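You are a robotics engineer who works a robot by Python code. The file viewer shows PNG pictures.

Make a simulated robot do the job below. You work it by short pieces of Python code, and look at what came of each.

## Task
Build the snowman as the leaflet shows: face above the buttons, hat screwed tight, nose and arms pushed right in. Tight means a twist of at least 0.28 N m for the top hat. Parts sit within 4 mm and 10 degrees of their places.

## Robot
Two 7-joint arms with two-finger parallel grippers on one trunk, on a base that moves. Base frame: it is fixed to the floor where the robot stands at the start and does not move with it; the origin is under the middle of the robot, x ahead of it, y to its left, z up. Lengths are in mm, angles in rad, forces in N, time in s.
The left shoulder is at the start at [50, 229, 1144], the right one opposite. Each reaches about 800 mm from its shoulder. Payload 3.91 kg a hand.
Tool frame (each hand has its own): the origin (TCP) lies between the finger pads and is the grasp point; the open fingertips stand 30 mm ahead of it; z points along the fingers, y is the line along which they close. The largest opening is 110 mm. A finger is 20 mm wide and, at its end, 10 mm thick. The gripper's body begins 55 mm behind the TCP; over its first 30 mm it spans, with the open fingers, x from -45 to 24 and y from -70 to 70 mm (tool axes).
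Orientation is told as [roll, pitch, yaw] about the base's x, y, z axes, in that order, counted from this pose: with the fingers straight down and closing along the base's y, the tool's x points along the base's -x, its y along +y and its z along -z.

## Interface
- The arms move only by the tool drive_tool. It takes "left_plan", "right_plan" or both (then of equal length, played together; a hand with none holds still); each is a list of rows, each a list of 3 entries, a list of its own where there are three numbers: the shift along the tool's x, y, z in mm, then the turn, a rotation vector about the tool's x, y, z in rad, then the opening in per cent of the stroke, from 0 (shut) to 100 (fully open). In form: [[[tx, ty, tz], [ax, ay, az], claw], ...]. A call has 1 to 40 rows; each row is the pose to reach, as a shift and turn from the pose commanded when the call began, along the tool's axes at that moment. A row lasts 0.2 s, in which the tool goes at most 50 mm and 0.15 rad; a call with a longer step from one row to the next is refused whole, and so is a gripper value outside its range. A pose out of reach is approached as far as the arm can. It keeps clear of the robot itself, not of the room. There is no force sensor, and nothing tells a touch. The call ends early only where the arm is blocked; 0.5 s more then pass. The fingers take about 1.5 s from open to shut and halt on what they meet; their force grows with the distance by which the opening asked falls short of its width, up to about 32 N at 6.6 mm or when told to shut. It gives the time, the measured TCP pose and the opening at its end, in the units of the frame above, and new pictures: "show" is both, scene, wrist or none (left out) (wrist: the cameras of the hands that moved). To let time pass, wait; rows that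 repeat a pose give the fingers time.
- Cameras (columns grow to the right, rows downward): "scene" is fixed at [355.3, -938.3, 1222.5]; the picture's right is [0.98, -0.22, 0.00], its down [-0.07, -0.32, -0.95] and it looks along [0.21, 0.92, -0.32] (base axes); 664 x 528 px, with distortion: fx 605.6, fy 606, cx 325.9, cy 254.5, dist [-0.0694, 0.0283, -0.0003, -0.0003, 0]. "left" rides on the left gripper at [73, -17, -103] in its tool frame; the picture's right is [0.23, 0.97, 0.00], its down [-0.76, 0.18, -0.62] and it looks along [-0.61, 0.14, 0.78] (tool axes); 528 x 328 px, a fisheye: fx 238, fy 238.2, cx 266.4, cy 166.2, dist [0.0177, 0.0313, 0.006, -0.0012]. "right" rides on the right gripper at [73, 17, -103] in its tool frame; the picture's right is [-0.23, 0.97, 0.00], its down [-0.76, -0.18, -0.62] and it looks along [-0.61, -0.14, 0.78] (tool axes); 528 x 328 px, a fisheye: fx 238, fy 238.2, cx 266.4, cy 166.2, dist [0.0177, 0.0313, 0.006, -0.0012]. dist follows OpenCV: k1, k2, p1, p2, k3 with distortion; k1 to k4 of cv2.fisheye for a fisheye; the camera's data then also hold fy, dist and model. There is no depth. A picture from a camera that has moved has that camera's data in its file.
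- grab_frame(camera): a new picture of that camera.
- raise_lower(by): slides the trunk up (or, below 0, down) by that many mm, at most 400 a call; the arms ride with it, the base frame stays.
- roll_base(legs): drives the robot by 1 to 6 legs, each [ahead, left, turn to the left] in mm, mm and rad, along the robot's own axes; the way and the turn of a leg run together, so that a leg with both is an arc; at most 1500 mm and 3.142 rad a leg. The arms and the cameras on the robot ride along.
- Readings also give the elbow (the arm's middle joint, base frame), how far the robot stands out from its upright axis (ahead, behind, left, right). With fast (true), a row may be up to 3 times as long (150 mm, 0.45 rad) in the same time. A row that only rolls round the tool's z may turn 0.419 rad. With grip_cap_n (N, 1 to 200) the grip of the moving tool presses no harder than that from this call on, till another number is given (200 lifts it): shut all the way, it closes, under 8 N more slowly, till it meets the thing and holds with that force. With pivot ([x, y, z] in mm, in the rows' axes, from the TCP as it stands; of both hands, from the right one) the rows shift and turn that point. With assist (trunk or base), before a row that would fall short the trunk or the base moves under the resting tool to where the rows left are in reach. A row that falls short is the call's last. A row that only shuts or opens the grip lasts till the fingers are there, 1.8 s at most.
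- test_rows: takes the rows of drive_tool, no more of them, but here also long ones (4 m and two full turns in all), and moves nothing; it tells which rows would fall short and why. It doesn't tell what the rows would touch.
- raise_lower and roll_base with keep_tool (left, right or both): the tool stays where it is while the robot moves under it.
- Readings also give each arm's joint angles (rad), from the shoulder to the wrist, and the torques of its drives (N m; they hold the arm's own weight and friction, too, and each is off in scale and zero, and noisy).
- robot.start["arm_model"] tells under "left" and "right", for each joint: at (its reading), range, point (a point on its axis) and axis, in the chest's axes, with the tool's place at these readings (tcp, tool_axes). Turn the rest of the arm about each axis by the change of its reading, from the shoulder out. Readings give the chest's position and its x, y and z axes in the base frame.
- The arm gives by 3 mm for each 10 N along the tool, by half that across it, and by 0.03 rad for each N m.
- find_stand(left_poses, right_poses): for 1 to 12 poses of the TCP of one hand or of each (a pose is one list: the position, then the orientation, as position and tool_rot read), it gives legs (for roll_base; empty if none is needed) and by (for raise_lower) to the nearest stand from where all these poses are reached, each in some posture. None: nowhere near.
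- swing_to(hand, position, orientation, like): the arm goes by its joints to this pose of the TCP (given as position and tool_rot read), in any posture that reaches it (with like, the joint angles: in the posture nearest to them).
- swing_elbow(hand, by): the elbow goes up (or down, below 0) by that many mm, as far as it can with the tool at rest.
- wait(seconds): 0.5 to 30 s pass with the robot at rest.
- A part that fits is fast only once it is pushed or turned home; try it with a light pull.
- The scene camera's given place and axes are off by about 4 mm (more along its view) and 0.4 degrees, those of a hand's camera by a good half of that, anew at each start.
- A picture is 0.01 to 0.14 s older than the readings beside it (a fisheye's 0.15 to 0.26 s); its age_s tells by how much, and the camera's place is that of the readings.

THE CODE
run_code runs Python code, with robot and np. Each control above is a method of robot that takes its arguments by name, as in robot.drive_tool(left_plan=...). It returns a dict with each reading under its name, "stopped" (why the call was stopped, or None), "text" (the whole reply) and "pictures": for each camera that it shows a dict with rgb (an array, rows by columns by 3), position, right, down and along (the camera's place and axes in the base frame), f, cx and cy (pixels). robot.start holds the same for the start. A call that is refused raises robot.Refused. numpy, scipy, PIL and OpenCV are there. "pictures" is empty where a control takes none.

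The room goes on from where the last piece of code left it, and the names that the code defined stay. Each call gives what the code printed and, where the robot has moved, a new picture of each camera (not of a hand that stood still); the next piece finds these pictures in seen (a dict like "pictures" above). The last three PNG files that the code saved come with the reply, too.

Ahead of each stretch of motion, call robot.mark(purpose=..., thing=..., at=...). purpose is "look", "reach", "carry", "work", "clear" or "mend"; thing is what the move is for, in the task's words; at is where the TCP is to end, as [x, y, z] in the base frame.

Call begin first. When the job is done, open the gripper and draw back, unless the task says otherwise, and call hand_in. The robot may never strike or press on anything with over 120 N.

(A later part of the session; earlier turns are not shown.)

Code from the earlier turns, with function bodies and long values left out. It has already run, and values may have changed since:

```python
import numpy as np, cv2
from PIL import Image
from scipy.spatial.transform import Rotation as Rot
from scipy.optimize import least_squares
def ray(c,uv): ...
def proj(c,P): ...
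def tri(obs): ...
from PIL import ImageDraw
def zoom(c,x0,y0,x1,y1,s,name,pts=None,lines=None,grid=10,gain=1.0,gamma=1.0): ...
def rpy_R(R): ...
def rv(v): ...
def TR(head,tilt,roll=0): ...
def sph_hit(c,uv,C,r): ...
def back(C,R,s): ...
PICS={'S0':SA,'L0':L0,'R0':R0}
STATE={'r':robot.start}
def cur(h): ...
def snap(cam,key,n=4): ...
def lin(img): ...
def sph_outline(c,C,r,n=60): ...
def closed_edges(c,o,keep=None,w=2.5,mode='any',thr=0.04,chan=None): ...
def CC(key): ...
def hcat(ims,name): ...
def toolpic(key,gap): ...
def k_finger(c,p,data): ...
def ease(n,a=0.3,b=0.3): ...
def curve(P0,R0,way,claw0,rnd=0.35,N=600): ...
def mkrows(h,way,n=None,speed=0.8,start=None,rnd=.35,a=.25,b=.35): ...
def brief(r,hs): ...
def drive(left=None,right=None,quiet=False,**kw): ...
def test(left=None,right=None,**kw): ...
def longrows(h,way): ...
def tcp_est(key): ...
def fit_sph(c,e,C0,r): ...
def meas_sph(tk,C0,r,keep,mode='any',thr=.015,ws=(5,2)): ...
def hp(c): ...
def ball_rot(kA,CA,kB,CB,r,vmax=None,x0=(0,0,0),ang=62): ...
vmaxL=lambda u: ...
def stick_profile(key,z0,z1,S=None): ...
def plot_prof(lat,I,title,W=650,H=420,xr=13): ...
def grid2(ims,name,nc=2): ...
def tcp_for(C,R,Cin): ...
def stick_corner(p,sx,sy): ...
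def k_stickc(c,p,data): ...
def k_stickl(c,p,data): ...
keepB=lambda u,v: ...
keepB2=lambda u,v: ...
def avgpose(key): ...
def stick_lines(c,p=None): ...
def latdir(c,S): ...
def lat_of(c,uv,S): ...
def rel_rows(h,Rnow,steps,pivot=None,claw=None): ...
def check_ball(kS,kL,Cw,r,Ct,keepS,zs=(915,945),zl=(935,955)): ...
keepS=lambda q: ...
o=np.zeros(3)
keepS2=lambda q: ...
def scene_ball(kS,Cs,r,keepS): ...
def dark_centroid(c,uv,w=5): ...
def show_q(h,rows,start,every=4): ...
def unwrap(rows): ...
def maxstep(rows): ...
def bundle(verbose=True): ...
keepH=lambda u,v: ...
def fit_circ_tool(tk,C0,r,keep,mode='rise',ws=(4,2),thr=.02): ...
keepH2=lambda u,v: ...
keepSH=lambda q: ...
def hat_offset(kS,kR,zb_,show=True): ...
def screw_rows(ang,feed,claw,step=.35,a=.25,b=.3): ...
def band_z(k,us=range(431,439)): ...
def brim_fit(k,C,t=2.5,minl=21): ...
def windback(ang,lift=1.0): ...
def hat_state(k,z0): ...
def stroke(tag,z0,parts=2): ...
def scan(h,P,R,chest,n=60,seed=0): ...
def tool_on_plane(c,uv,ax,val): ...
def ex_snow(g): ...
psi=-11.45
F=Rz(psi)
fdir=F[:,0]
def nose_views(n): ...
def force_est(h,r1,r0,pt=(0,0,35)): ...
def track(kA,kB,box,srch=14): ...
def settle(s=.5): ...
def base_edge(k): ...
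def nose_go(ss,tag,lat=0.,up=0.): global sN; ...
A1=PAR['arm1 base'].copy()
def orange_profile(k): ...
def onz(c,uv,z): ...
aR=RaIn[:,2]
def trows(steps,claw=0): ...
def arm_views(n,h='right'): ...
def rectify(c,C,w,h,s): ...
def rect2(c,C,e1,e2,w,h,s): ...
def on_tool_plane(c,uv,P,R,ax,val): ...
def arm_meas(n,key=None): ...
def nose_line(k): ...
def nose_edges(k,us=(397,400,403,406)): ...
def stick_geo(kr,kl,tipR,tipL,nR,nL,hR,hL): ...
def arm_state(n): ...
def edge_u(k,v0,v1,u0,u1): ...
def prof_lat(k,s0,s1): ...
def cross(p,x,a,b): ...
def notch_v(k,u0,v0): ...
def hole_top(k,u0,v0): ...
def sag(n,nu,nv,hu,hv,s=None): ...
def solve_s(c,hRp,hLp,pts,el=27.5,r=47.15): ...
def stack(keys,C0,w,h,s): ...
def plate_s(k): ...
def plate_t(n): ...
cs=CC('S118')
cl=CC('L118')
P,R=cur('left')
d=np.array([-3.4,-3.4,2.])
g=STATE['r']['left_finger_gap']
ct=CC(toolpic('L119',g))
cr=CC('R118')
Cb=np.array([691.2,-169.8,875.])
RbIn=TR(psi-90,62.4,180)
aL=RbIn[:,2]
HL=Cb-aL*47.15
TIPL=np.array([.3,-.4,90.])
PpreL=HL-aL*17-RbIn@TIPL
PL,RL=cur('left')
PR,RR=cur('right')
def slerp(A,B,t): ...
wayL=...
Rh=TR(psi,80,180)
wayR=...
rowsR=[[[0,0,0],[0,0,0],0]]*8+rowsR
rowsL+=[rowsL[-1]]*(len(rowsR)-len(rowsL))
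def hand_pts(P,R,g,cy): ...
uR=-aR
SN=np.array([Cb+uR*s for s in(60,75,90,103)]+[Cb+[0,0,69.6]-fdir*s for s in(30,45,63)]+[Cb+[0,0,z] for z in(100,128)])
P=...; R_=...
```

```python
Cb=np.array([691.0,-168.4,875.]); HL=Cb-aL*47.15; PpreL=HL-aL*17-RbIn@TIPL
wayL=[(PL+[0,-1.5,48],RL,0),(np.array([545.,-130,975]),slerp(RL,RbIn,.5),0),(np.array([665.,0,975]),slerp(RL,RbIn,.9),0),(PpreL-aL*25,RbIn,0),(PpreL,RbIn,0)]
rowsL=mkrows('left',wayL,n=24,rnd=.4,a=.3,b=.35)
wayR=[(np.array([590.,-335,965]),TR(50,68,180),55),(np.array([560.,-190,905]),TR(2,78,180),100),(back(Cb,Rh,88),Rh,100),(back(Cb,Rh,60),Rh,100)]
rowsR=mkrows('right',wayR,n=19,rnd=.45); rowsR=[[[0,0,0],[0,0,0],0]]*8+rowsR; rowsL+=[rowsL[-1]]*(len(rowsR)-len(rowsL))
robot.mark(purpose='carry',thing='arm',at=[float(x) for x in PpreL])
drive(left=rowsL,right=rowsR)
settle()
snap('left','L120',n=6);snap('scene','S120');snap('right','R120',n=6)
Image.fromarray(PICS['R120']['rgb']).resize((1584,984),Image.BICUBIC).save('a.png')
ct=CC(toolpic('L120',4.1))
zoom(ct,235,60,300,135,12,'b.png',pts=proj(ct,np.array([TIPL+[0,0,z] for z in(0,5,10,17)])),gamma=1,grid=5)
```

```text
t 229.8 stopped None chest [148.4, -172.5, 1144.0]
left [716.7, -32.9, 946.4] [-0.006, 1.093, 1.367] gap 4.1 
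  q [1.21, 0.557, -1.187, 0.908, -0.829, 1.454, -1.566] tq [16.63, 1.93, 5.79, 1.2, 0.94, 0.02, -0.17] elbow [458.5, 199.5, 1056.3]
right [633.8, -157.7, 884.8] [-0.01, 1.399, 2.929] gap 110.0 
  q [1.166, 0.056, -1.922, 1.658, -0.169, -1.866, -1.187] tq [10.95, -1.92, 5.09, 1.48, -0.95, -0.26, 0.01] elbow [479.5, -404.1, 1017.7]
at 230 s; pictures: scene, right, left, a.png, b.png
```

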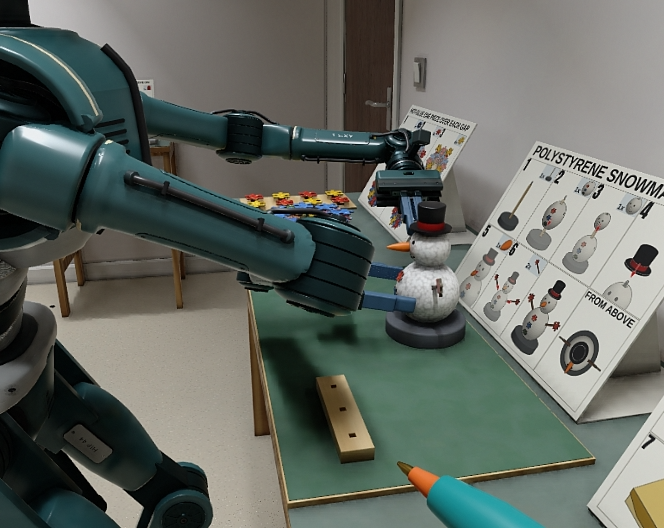

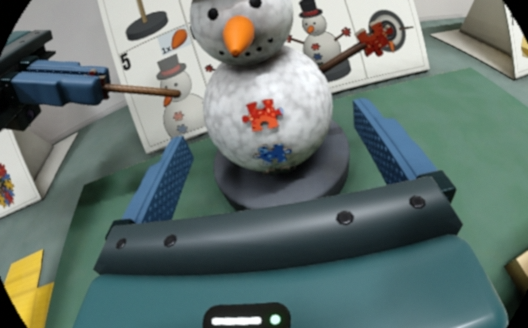

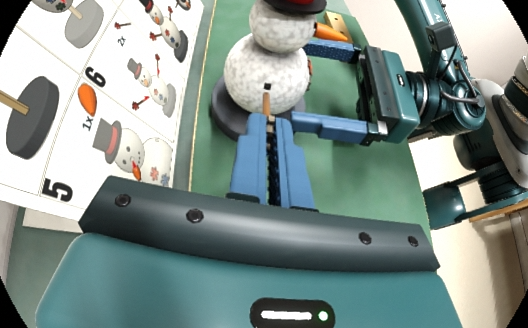

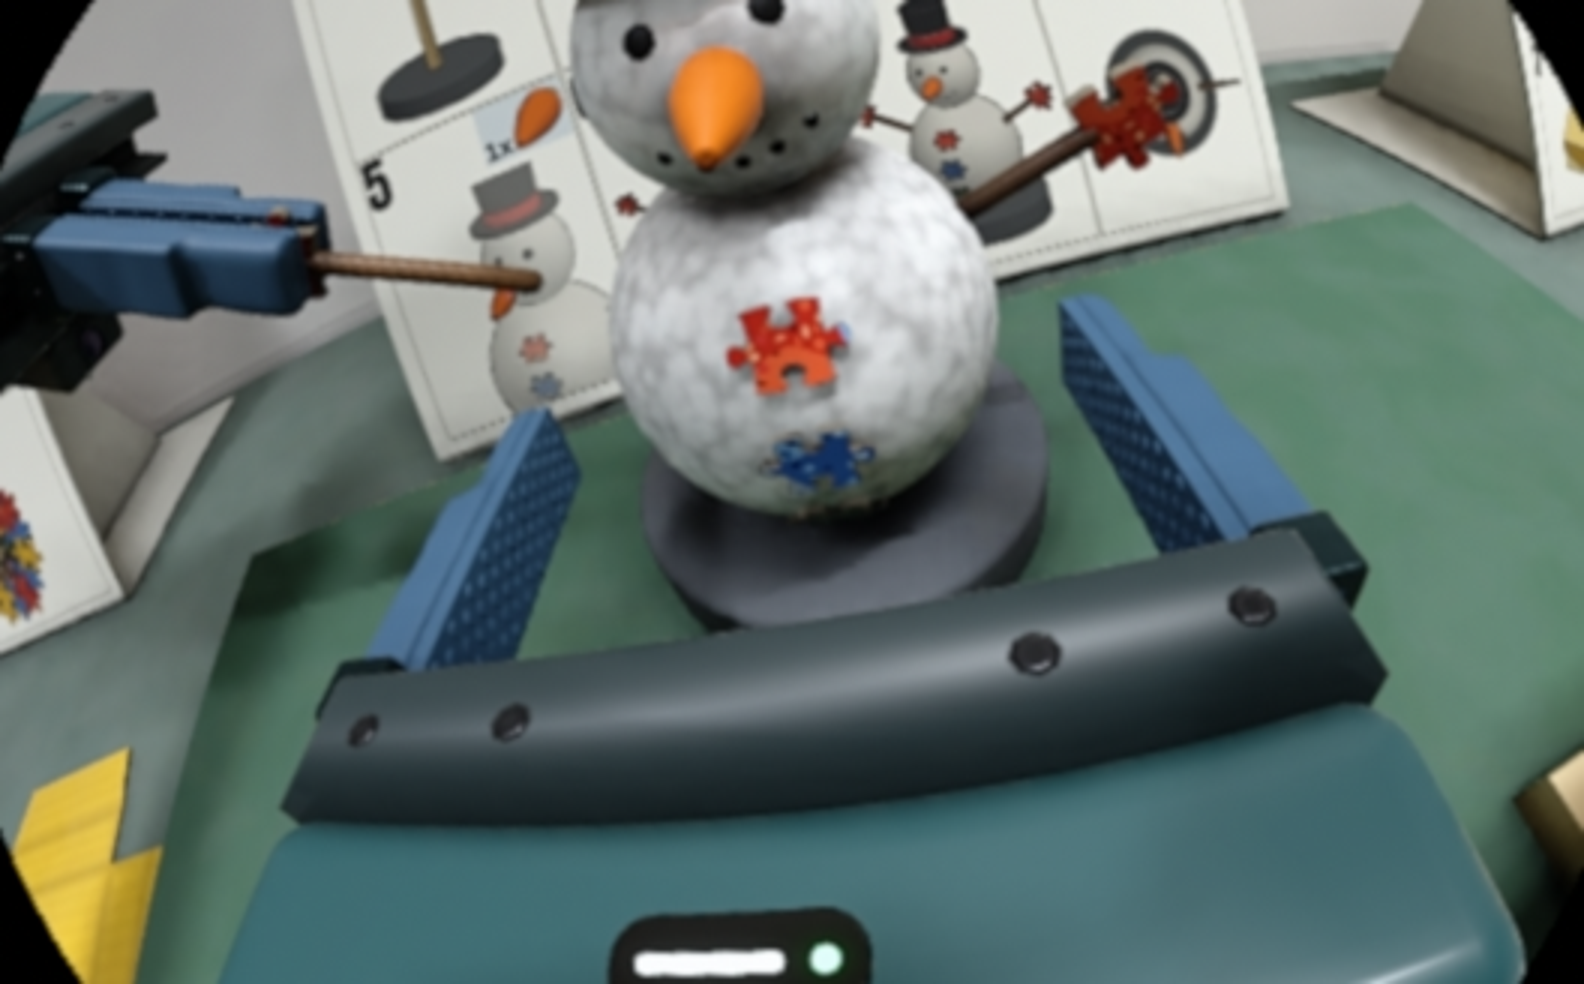

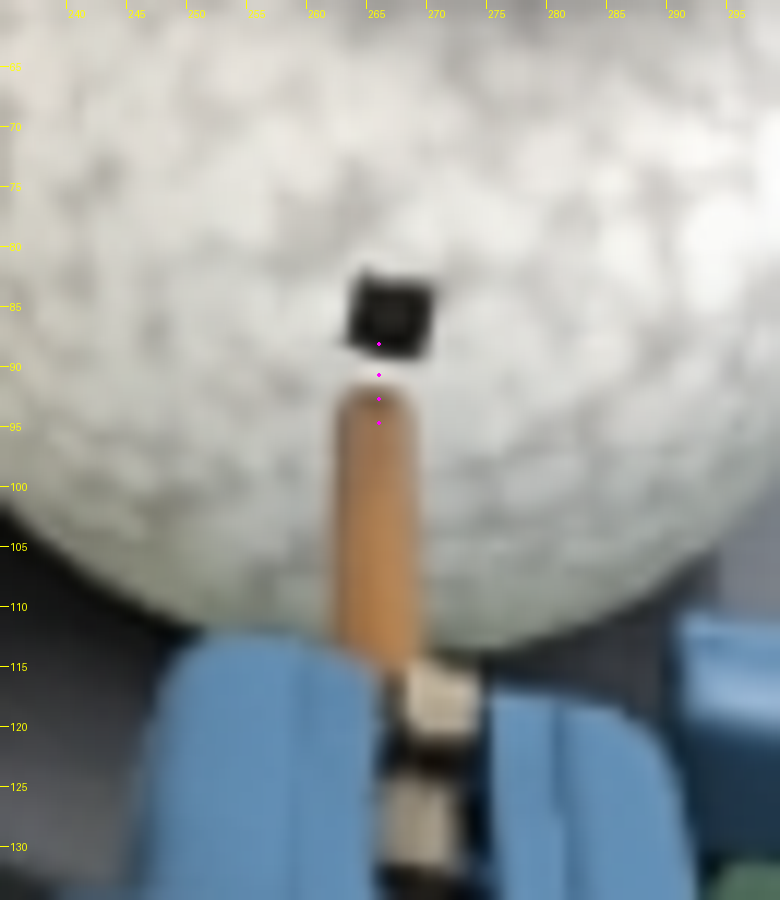

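```python
def fit_body(k,C0,keep,r=47.3):
    c=CC(k); C=np.array(C0,float)
    for w in(5,2.5,1.5):
        o_=sph_outline(c,C,r,160); m=o_.mean(0); e=closed_edges(c,o_,lambda u,v:keep(u-m[0],v-m[1]),w,'any',.03); C,rms=fit_sph(c,e,C,r)
    return C,rms,e
CbR,rms,e=fit_body('R120',Cb,lambda du,dv:dv>-30 and not(abs(du)<25 and dv>0))
cr=CC('R120'); P,R_=avgpose('R120'); print(CbR,rms,len(e),'in tool',R_.T@(CbR-P))
def front(k,C,name=None,s=6,w=240,h=110,dx=0):
    c=CC(k); e1=-F[:,1]; e2=np.array([0,0,1.]); C0=C+[0,0,25]+fdir*dx
    U,V=np.meshgrid((np.arange(int(w*s))-w*s/2+.5)/s,(np.arange(int(h*s))-h*s/2+.5)/s)
    uv=proj(c,(C0+U[...,None]*e1-V[...,None]*e2).reshape(-1,3)).reshape(U.shape+(2,)).astype(np.float32)
    im=Image.fromarray(cv2.remap(c['rgb'],uv[...,0],uv[...,1],cv2.INTER_CUBIC)); d=ImageDraw.Draw(im)
    T=lambda a,b:((a+w/2)*s,(h/2-(b-25))*s)
    for sg in(-1,1):
        u=np.array([sg*np.cos(np.radians(27.5)),np.sin(np.radians(27.5))])
        for t in np.arange(47.3,118,10): X_,Y_=T(*(u*t)); d.ellipse([X_-1.5,Y_-1.5,X_+1.5,Y_+1.5],fill=(0,255,255))
    if name: im.save(name)
    return im
front('R120',CbR,'a.png')
hcat([zoom(cr,90,60,210,120,7,None,grid=5,pts=e),zoom(cr,315,15,400,80,7,None,grid=5,pts=e)],'b.png')
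```

```text
[ 692.303 -168.606  874.335] 0.6908019701426439 83 in tool [ 0.902 -0.256 60.941]
at 230 s; pictures: a.png, b.png
```

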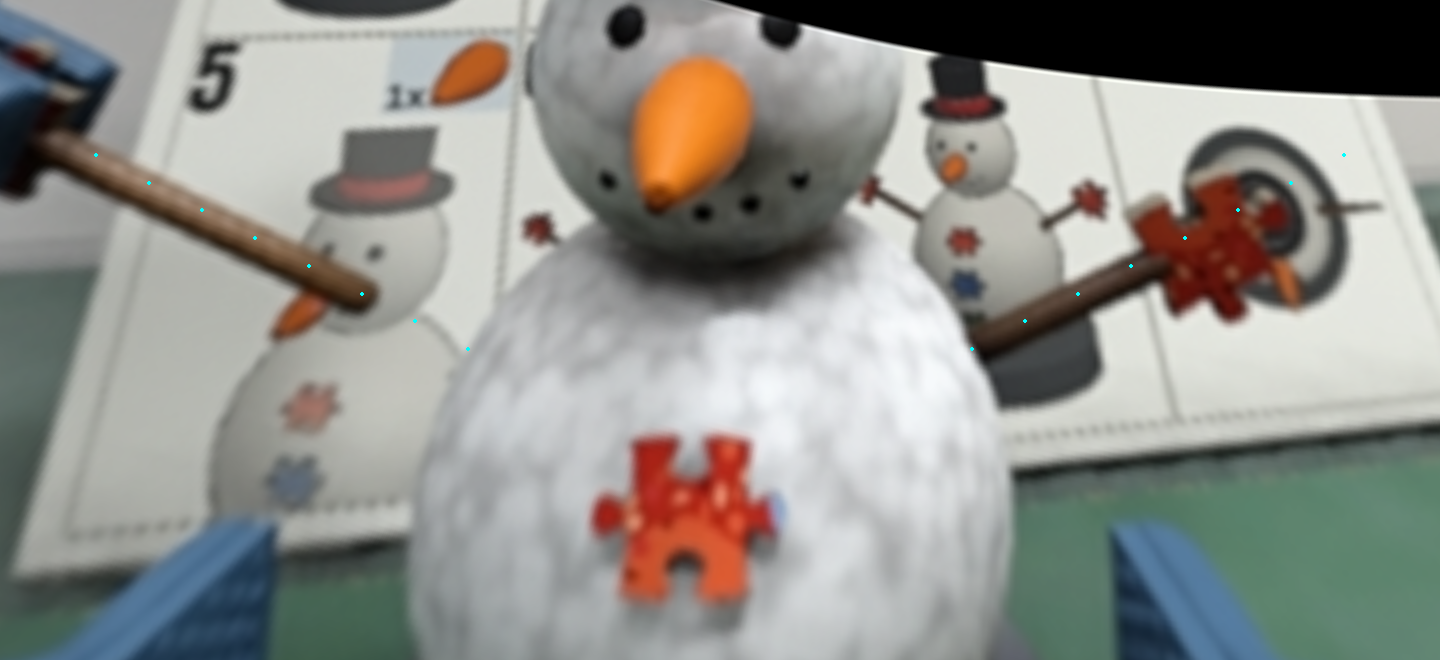

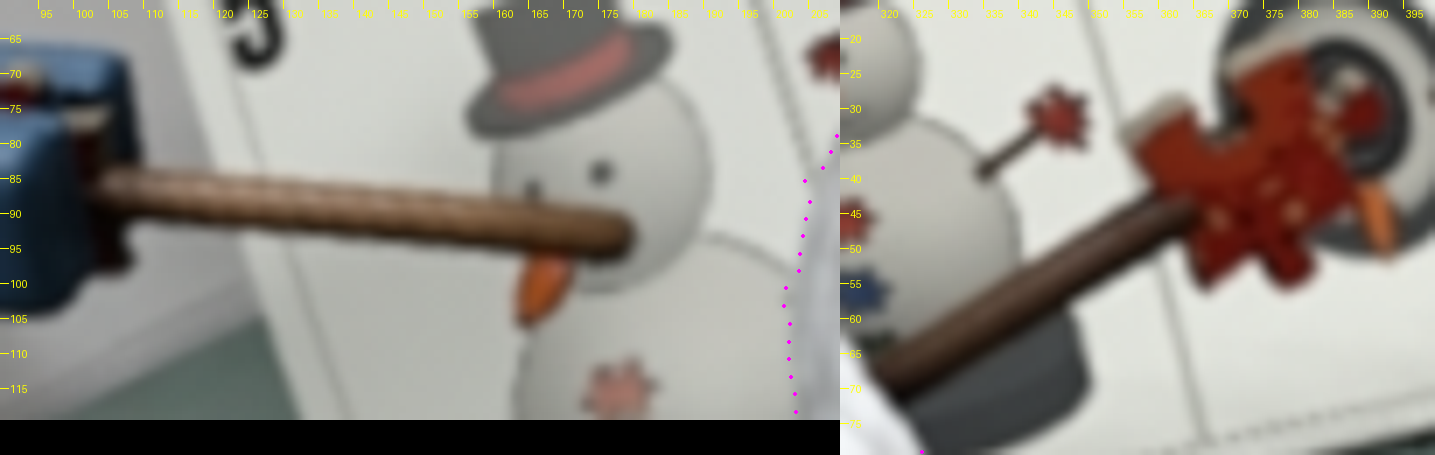

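```python
def stick_cols(k,us,v0,dv=7):
    I=lin(PICS[k]['rgb']); out=[]
    for u in us:
        vc=int(round(v0(u))); p=I[vc-dv:vc+dv+1,u-1:u+2,2].mean(1); x=np.arange(vc-dv,vc+dv+1)
        t1=(p[:2].mean()+p[dv-2:dv+3].mean())/2; t2=(p[-2:].mean()+p[dv-2:dv+3].min())/2
        i=np.argmax(p<t1); a=x[i-1]+(p[i-1]-t1)/(p[i-1]-p[i]); q=p[::-1]; j=np.argmax(q<t2); b=x[::-1][j-1]-(q[j-1]-t2)/(q[j-1]-q[j]); out.append((u,(a+b)/2))
    return np.array(out)
def line3(c1,p1,c2,p2):
    n1=np.linalg.svd(ray(c1,p1))[2][2]; n2=np.linalg.svd(ray(c2,p2))[2][2]; d=np.cross(n1,n2); d/=np.linalg.norm(d); d*=np.sign(d[2])
    return n1,n2,d
cl=CC('L120'); cr=CC('R120')
pR=stick_cols('R120',range(122,158,4),lambda u:86.5+(u-105)*.088); pR=np.vstack([pR,[[172,92.9],[177,93.3]]]); print(np.round(pR,1))
pL=np.array([(265.8,95),(265.85,102),(265.9,111.)])
n1,n2,d=line3(cr,pR,cl,pL); print('az',np.degrees(np.arctan2(d[1],d[0])),'el',np.degrees(np.arcsin(d[2])))
T,e=tri([(cr,(180.0,93.4)),(cl,(265.8,93.7))]); PLa,RLa=avgpose('L120'); print('tip',T,e,RLa.T@(T-PLa))
CbL,rms,eL=fit_body('L120',CbR,lambda du,dv:dv>-22 and abs(du)>24 and not(du>30 and dv<22)); print('body by left',CbL,rms,len(eL))
def res(C):
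    out=[]
    for c,e_ in((cr,e0),(cl,eL)):
        v=C-c['position']; D=np.linalg.norm(v); out+=list((np.arccos(ray(c,e_)@v/D)-np.arcsin(47.3/D))*D)
    return out
e0=fit_body('R120',CbR,lambda du,dv:dv>-30 and not(abs(du)<25 and dv>0) and not(du<-30 and dv<25))[2]
C2=least_squares(res,CbR,loss='soft_l1',f_scale=.4).x; print('both',C2,np.std(res(C2)))
H=sph_hit(cl,(267.0,85.9),C2,47.15); u=(H-C2)/47.15; print('hole',H,np.degrees(np.arctan2(u[1],u[0])),np.degrees(np.arcsin(u[2])),'hole-tip in tool',RLa.T@(H-T))
hcat([zoom(cr,195,40,345,185,5,None,pts=e0,lines=[sph_outline(cr,C2,47.3,120)]),zoom(cl,210,15,325,130,6,None,pts=eL,lines=[sph_outline(cl,C2,47.3,120)])],'a.png')
```

```text
[[122.   88.5]
 [126.   88.7]
 [130.   89.2]
 [134.   89.4]
 [138.   89.8]
 [142.   90.1]
 [146.   90.4]
 [150.   90.8]
 [154.   91.2]
 [172.   92.9]
 [177.   93.3]]
az 79.37192787777725 el 26.178543399856697
tip [ 701.169 -113.909  906.035] [array([ 0.8, -1.5]), array([0.5, 1.3])] [ 0.749 -0.332 91.998]
body by left [ 689.887 -173.276  875.229] 0.25088925461556366 50
both [ 689.933 -168.567  879.039] 1.0388923422897336
hole [ 698.442 -128.363  902.157] 78.05032011764646 29.360166777116312 hole-tip in tool [ 3.323 -0.145 14.844]
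at 230 s; pictures: a.png
```

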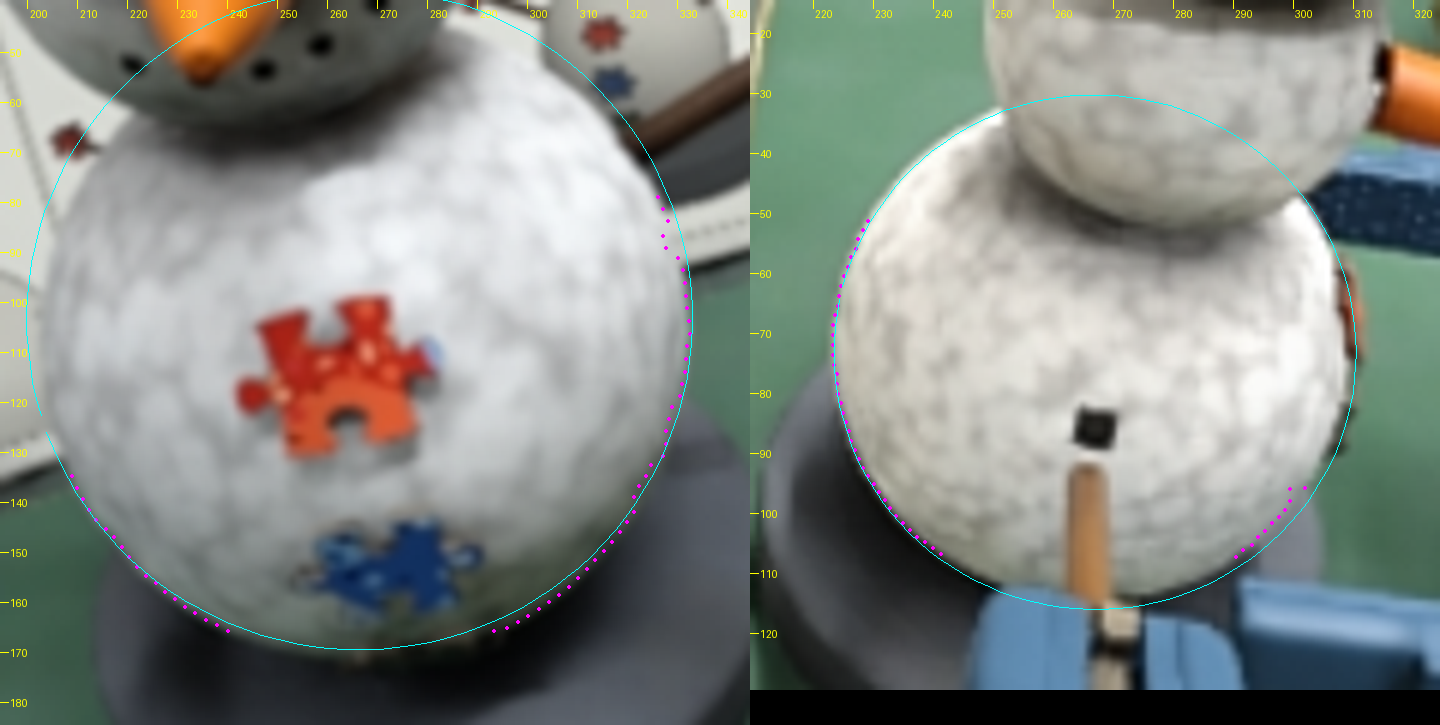

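```python
def on_arm_plane(c,uv,C,dx=0):
    d=ray(c,uv); n=fdir; t=((C+n*dx-c['position'])@n)/(d@n); X_=c['position']+d*t-C; return np.array([X_@F[:,1],X_[2]])
def rad(p): 
    a=np.radians(27.5); return np.array([abs(p[0])*np.cos(a)+p[1]*np.sin(a),-abs(p[0])*np.sin(a)+p[1]*np.cos(a)])
CbR,rms,e0=fit_body('R120',CbR,lambda du,dv:(dv>-22 and du>0 and not(abs(du)<25)) or (du<-25 and dv>25) or(du>20 and dv<-48)); print(CbR,rms,len(e0))
Q=np.array([rad(on_arm_plane(cr,p,CbR,.85)) for p in pR]); print(np.round(Q,1)); k_=np.polyfit(Q[:,0],Q[:,1],1); print('el',27.5+np.degrees(k_[0]))
print('tip',rad(on_arm_plane(cr,(180,93.4),CbR,.85)))
pA=np.array([(324,68),(335,61.2),(345,55.3),(355,49.6)]); print(np.round([rad(on_arm_plane(cr,p,CbR)) for p in pA],1))
ct=CC('TL120'); print('tip',tool_on_plane(ct,(265.8,93.7),2,90.2),'hole',[np.round(tool_on_plane(ct,(267,85.9),2,z),1) for z in(106,107.5,109)])
Cl_t,rms,eL=meas_sph('TL120',np.array([0,0,155.]),47.3,lambda u,v:50<v<110 and abs(u-266)>24 and not(u>295 and v<98)); print('body in left tool',Cl_t,rms)
Ht=sph_hit(ct,(267,85.9),Cl_t,47.15); print(Ht,(Ht-Cl_t)/47.15)
zoom(cr,195,40,345,185,7,'a.png',pts=e0,lines=[sph_outline(cr,CbR,47.3,120)])
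```

```text
[ 692.226 -168.587  874.476] 0.6572836375126245 67
[[111.   -2.5]
 [107.6  -2.3]
 [104.3  -2.3]
 [101.   -2.2]
 [ 97.7  -2.1]
 [ 94.4  -2. ]
 [ 91.2  -1.9]
 [ 88.   -1.8]
 [ 84.9  -1.7]
 [ 70.9  -1.3]
 [ 67.1  -1.1]]
el 25.714795637521927
tip [64.886 -0.807]
[[50.4 -0.5]
 [59.3 -0.8]
 [67.2 -1.3]
 [75.1 -1.8]]
tip [ 1.142 -0.858 90.2  ] hole [array([  3. ,  -0.2, 106. ]), array([  2.5,  -0.1, 107.5]), array([  2. ,   0.1, 109. ])]
body in left tool [  0.029  -0.35  159.475] 0.12790766788369884
[  0.891   0.353 112.338] [ 0.018  0.015 -1.   ]
at 230 s; pictures: a.png
```

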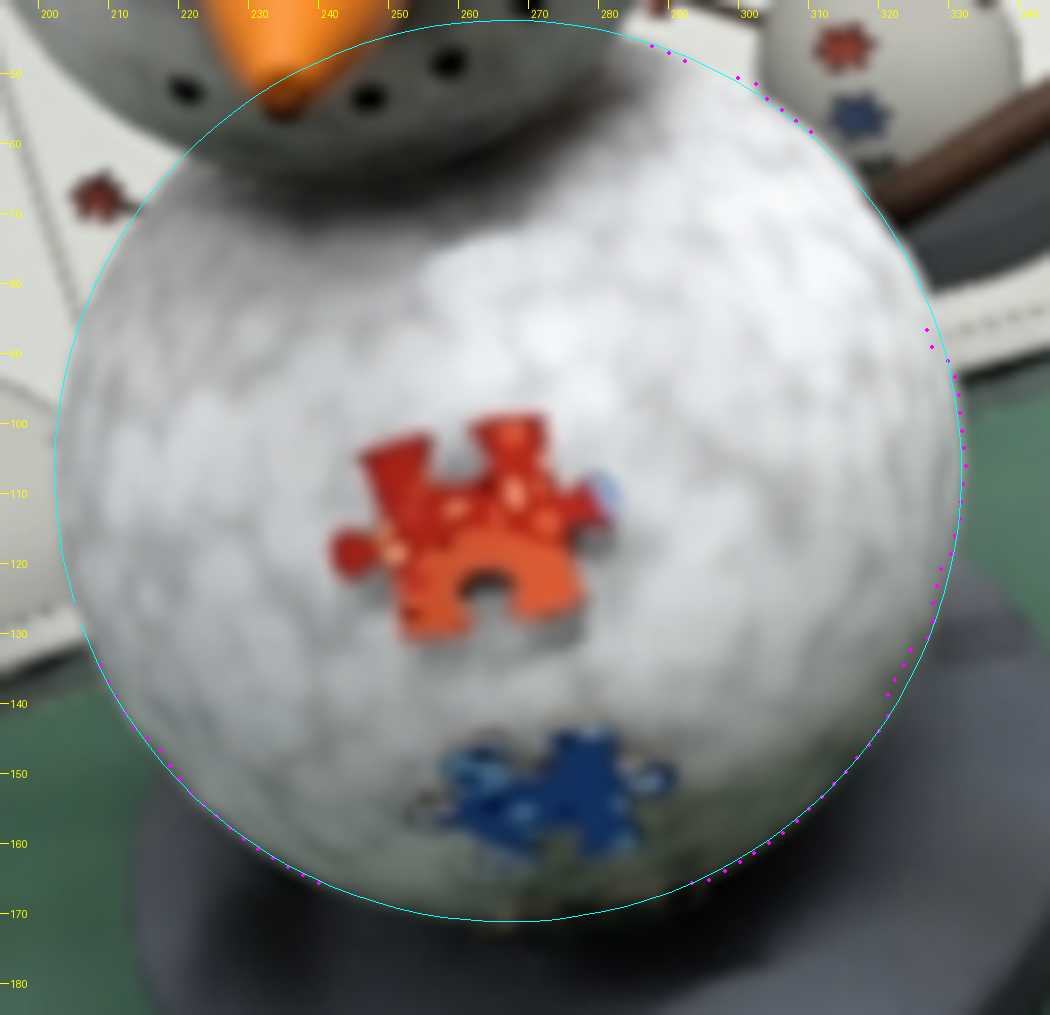

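```python
PL,RL=cur('left'); PR,RR=cur('right'); TIPL=np.array([1.1,-.8,90.2])
e_=ease(6,.3,.4)
cor=RL@[1.1,.8,0]
rowsL=rel_rows('left',RL,[(cor*min(1,1.5*a)+aL*13.5*a,RL[:,1]*-.026*min(1,1.5*a),0) for a in e_],pivot=TIPL)
rowsR=[[[.8*a,-.2*a,43*a],[0,0,0],100-(5 if a>.97 else 0)] for a in e_]
rowsL+=[rowsL[-1]]*2; rowsR+=[[rowsR[-1][0],[0,0,0],86],[rowsR[-1][0],[0,0,0],81]]
t_=test(left=rowsL[:-1]+[[list(np.array(rowsL[-1][0])+[0,0,33]),rowsL[-1][1],0]],right=rowsR)
if 'every row is in reach' in t_['text']:
    robot.mark(purpose='carry',thing='arm',at=[float(x) for x in PL+aL*13.5])
    drive(left=rowsL,right=rowsR)
    settle(); FREE=STATE['r']
    snap('left','L121',n=6);snap('scene','S121');snap('right','R121',n=6)
    print(track('S120','S121',(412,200,452,266)))
    CbR,rms,e0=fit_body('R121',CbR,lambda du,dv:(du>0 and dv<-15) or (20<abs(du)<45 and dv>25)); print(CbR,rms,len(e0))
    front('R121',CbR,'a.png')
    hcat([zoom(PICS['L121'],252,78,282,112,18,None,grid=2),zoom(PICS['R121'],130,90,200,150,10,None,grid=5,lines=[sph_outline(CC('R121'),CbR,47.3,160)])],'b.png')
```

```text
every row is in reach
t 232.8 stopped None chest [148.2, -172.6, 1144.1]
left [713.2, -46.3, 943.2] [-0.006, 1.07, 1.369] gap 4.1 
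  q [1.206, 0.557, -1.199, 0.953, -0.852, 1.414, -1.536] tq [16.47, 1.16, 5.95, 1.24, 0.9, -0.06, -0.15] elbow [454.9, 202.2, 1053.6]
right [674.9, -165.6, 878.3] [-0.007, 1.398, 2.93] gap 92.7 
  q [1.192, 0.07, -1.922, 1.543, -0.143, -1.733, -1.168] tq [12.95, -2.02, 5.18, 1.63, -1.16, 0.3, -0.06] elbow [483.8, -401.2, 1024.6]
(array([0.   , 0.125]), 1.0)
[ 691.576 -169.096  875.453] 0.8069387973235402 41
at 233 s; pictures: scene, right, left, a.png, b.png
```

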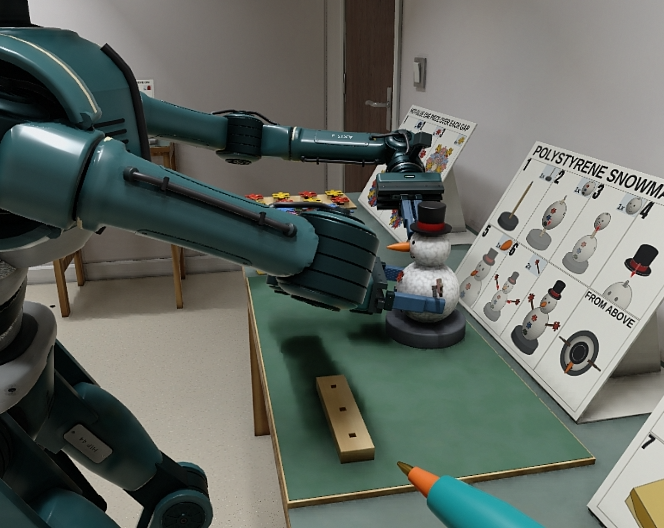

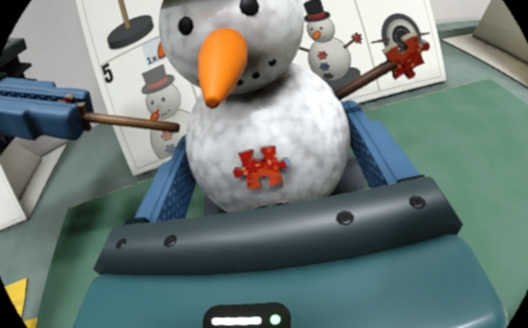

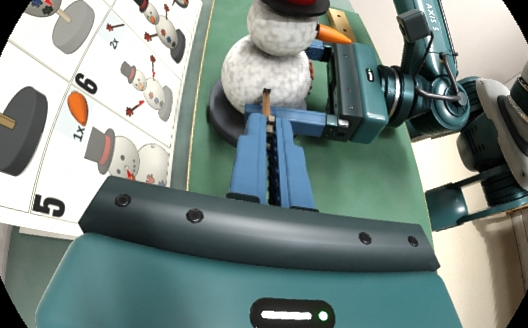

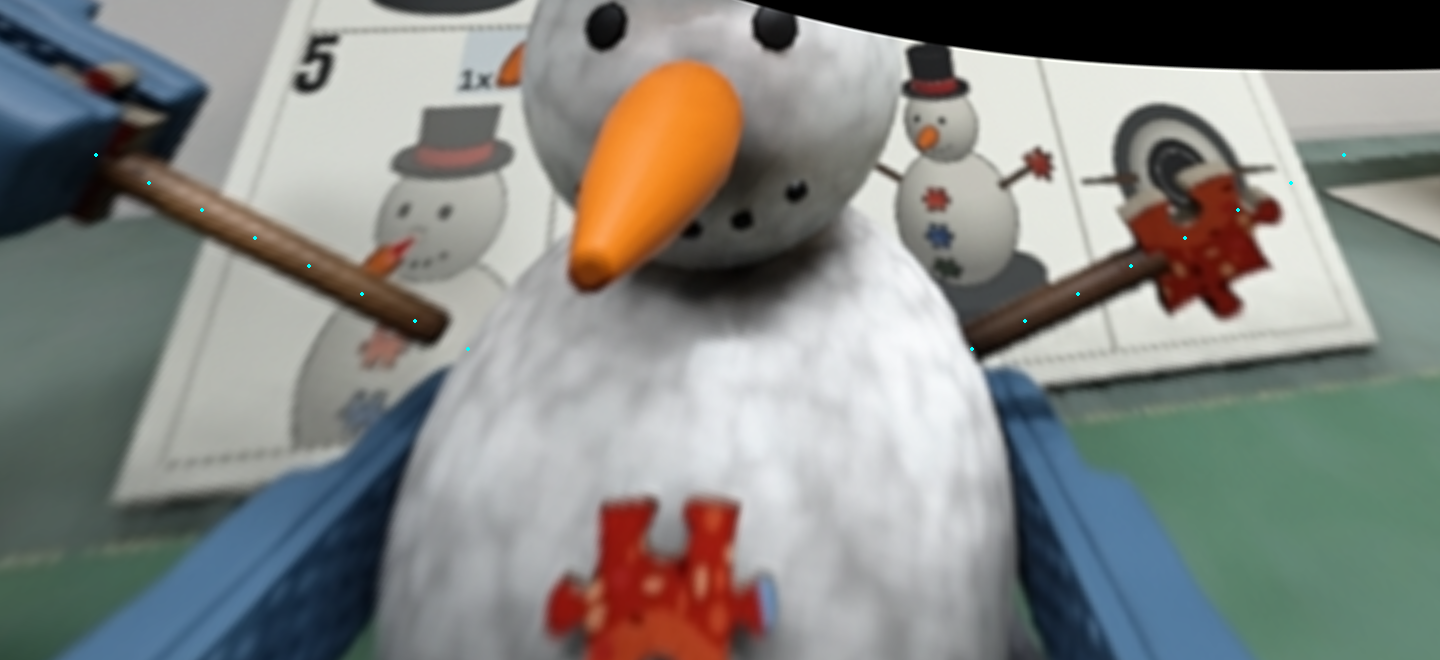

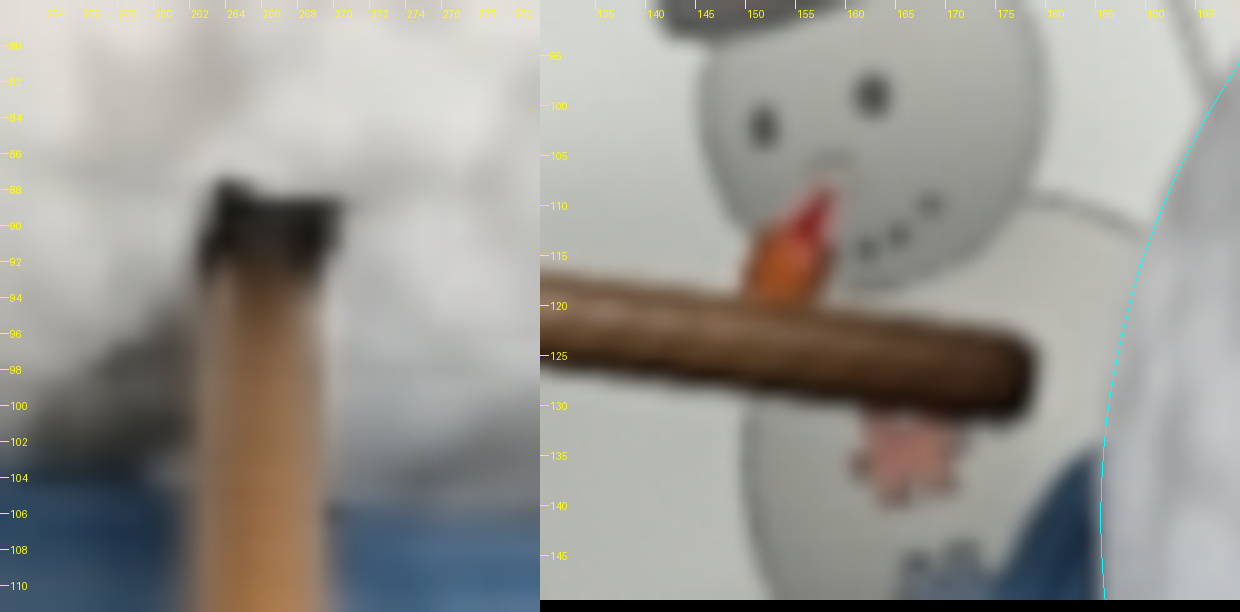

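```python
PL0,RL=cur('left'); sB=0
def armL(n):
    snap('left',f'L{n}'); snap('right',f'R{n}',n=6)
    f=RL.T@force_est('left',STATE['r'],FREE,pt=TIPL)
    # the plate's place in the front view
    A=np.array(front('R121',CbR,s=6)).astype(np.float32); PICS[f'R{n}']['tcp'],PICS[f'R{n}']['R']=PICS['R121']['tcp'],PICS['R121']['R']
    for q in('position','right','down','along'): PICS[f'R{n}'][q]=PICS['R121'][q]
    B=np.array(front(f'R{n}',CbR,s=6)).astype(np.float32)
    m=cv2.matchTemplate(B[20:330,0:420],A[55:135,60:170],cv2.TM_CCOEFF_NORMED); j,i=np.unravel_index(m.argmax(),m.shape); dx,dy=(i-60)/6,(j+20-55)/6
    a=np.radians(27.5)
    print(n,'cmd',sB,'read',np.round(RL.T@(cur('left')[0]-PL0),1),'force',np.round(f,1),'plate in',round(dx*np.cos(a)+dy*np.sin(a),2),'up',round(dx*np.sin(a)-dy*np.cos(a),2),round(float(m.max()),2),'body',track('R121',f'R{n}',(230,140,295,195))[0],STATE['r']['left_finger_gap'])
    return f
robot.mark(purpose='work',thing='arm',at=[float(x) for x in PL0+aL*33])
drive(left=rel_rows('left',RL,[(RL[:,1]*.3+aL*s,o,0) for s in(1.2,3.5,6.2,8.5)]),quiet=True); sB=8.5
f=armL(122); n=122
if abs(f[2])<3:
    drive(left=rel_rows('left',RL,[(aL*s,o,0) for s in(2.5,7,12,16.5,19.5,20.5)]),quiet=True); sB+=20.5
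    f=armL(123); n=123
front(f'R{n}',CbR,'a.png')
hcat([zoom(PICS['L122'],252,80,282,114,16,None,grid=2),zoom(PICS[f'L{n}'],252,90,282,124,16,None,grid=2)],'b.png')
```

```text
122 cmd 8.5 read [-0.3  0.2  9.3] force [-0.3  0.2 -0.5] plate in 10.29 up -0.28 0.98 body [0. 0.] 4.1
123 cmd 29.0 read [ 0.2 -0.6 26.7] force [-0.1 -0.5  4.4] plate in 26.56 up -1.21 0.87 body [0. 0.] 4.1
at 237 s; pictures: scene, left, a.png, b.png
```

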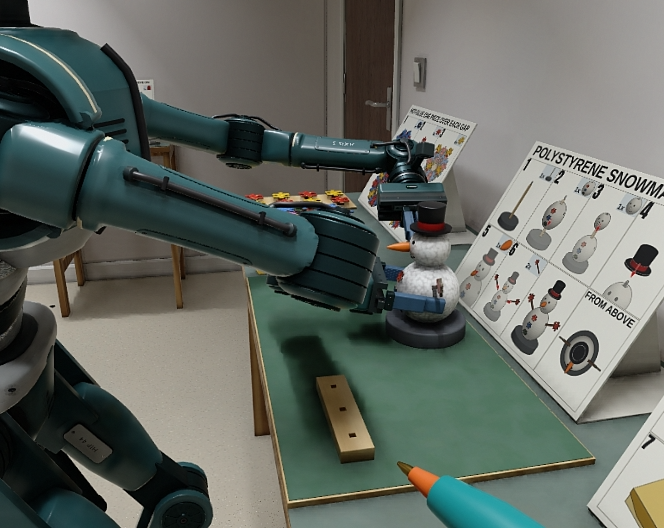

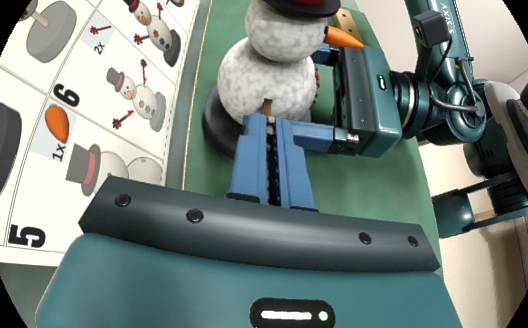

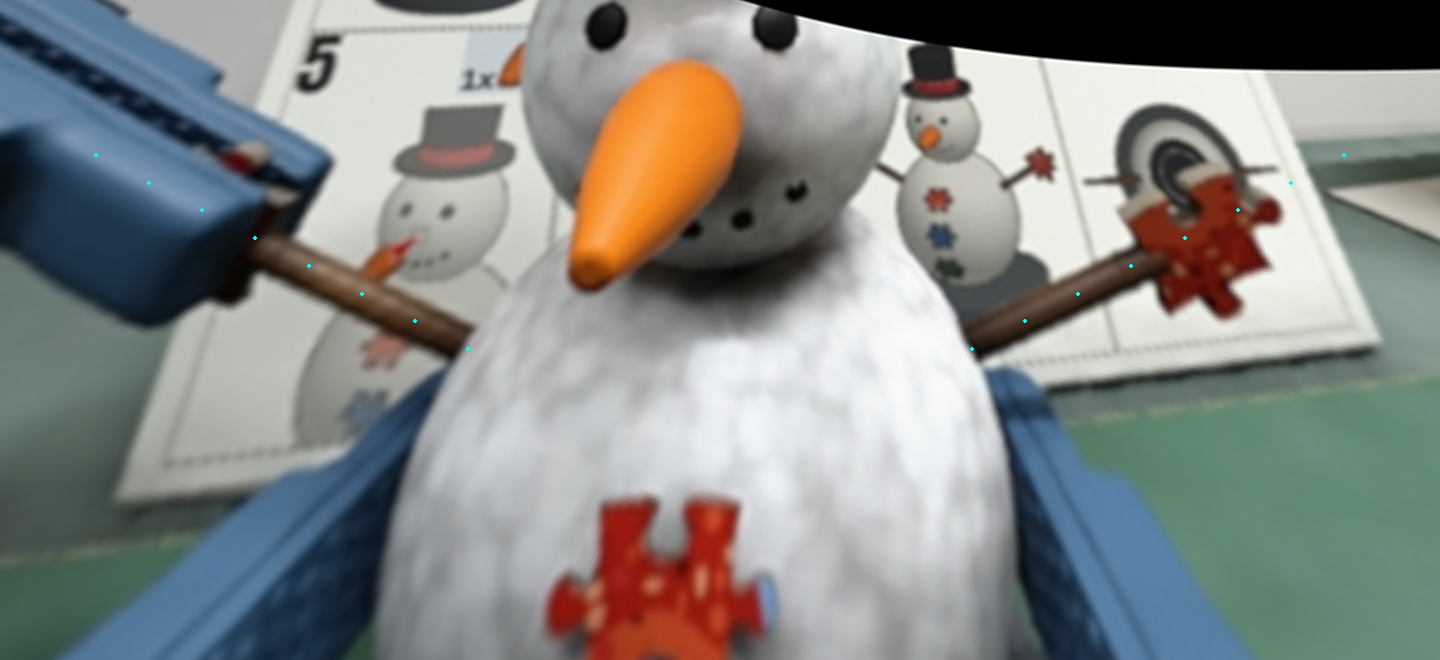

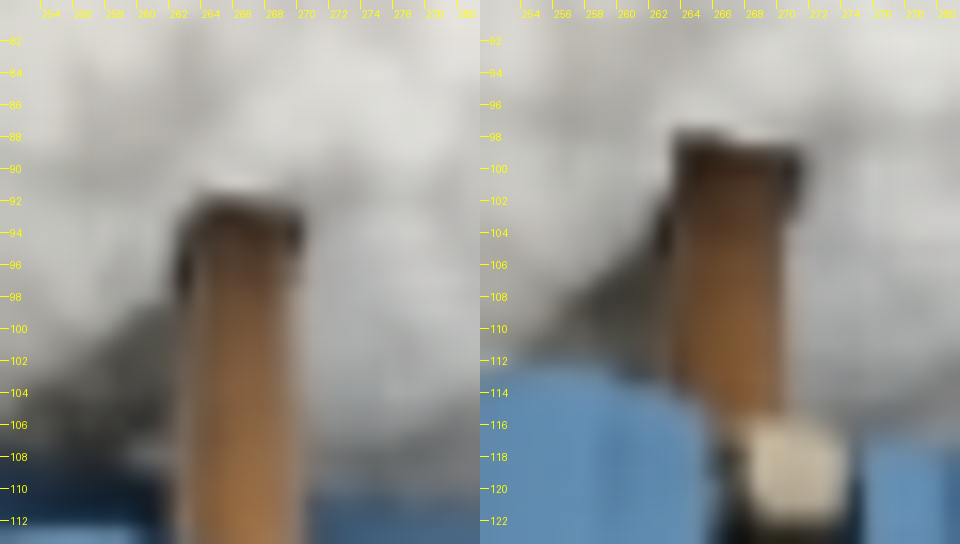

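```python
print(track('L120','L123',(266,113,277,133),srch=4),track('L121','L122',(266,113,277,133),srch=4),track('L121','L123',(266,113,277,133),srch=4))
drive(left=rel_rows('left',RL,[(RL[:,1]*.5+RL[:,0]*.3+aL*.5,o,0),(RL[:,1]*.7+RL[:,0]*.4+aL*2,o,0)]),quiet=True); sB+=2
settle()
f=armL(124)
hcat([zoom(PICS[k],252,90,282,135,12,None,grid=2) for k in('L121','L123','L124')],'b.png')
front('R124',CbR,'a.png')
```

```text
(array([0.   , 1.125]), 0.89) (array([0.  , 0.25]), 0.98) (array([0.125, 1.25 ]), 0.92)
124 cmd 31.0 read [ 0.7 -0.1 30.9] force [-0.1  0.4 -0.2] plate in 31.02 up -0.39 0.85 body [0. 0.] 4.1
at 238 s; pictures: scene, left, b.png, a.png
```

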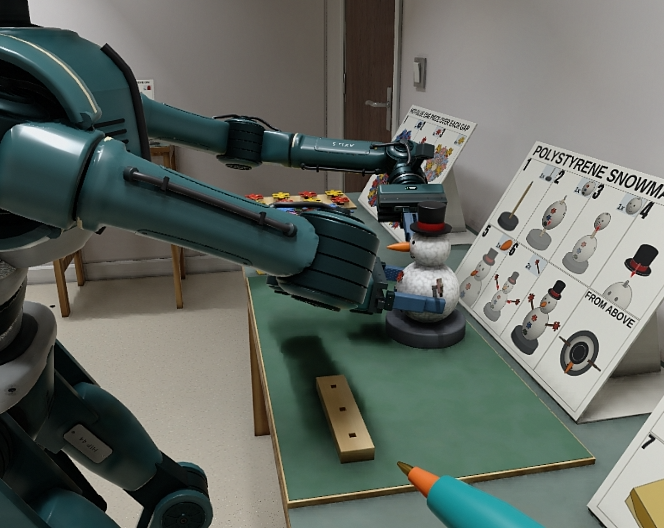

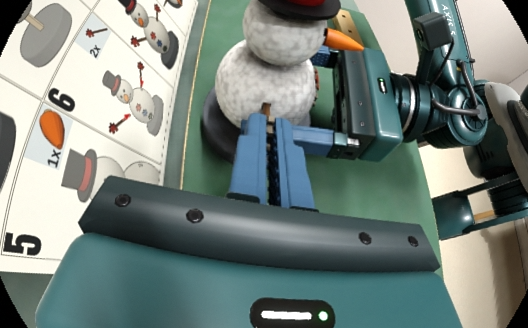

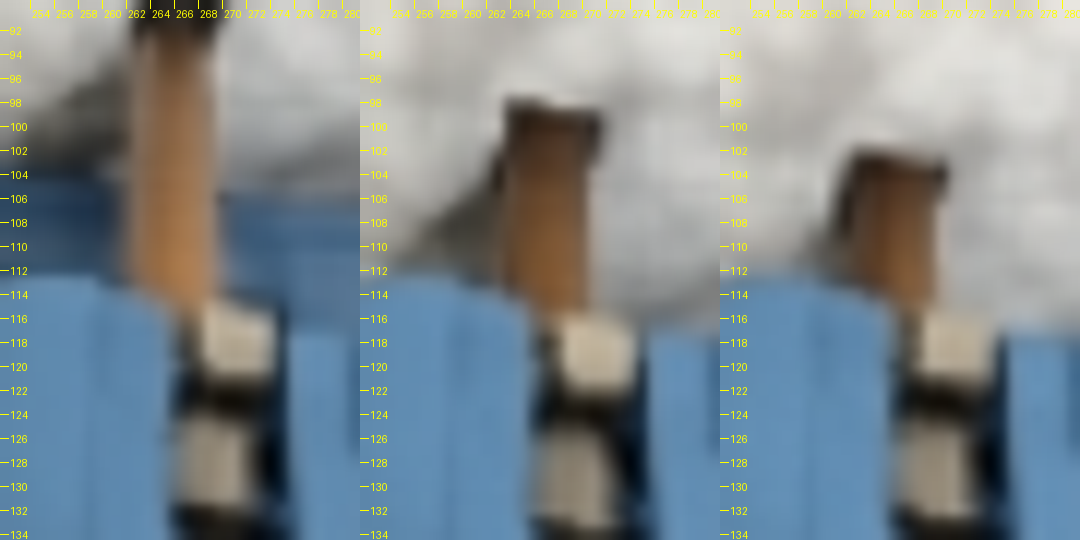

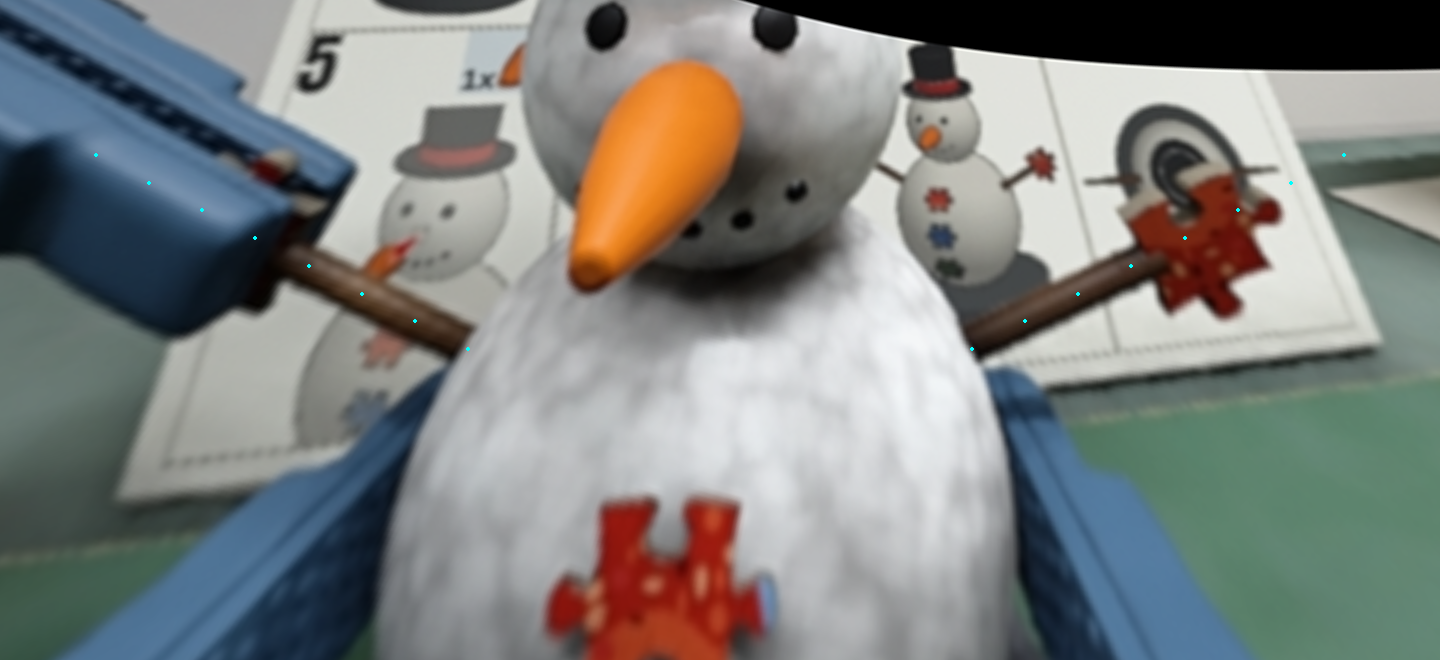

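```python
for n,s in((125,3),(126,3)):
    drive(left=rel_rows('left',RL,[(aL*s*a,o,0) for a in(.5,1)]),quiet=True); sB+=s
    f=armL(n)
    if f[2]>9: break
hcat([zoom(PICS[k],252,90,282,135,12,None,grid=2) for k in('L124','L125',f'L{n}')],'b.png')
front(f'R{n}',CbR,'a.png')
```

```text
125 cmd 34.0 read [ 0.8 -0.2 31.4] force [-0.2 -0.9  5.3] plate in 31.31 up -0.23 0.85 body [0. 0.] 4.1
126 cmd 37.0 read [ 0.7 -0.7 31.4] force [-0.4 -1.  11.5] plate in 31.46 up -0.16 0.85 body [0. 0.] 4.1
at 239 s; pictures: scene, b.png, a.png
```

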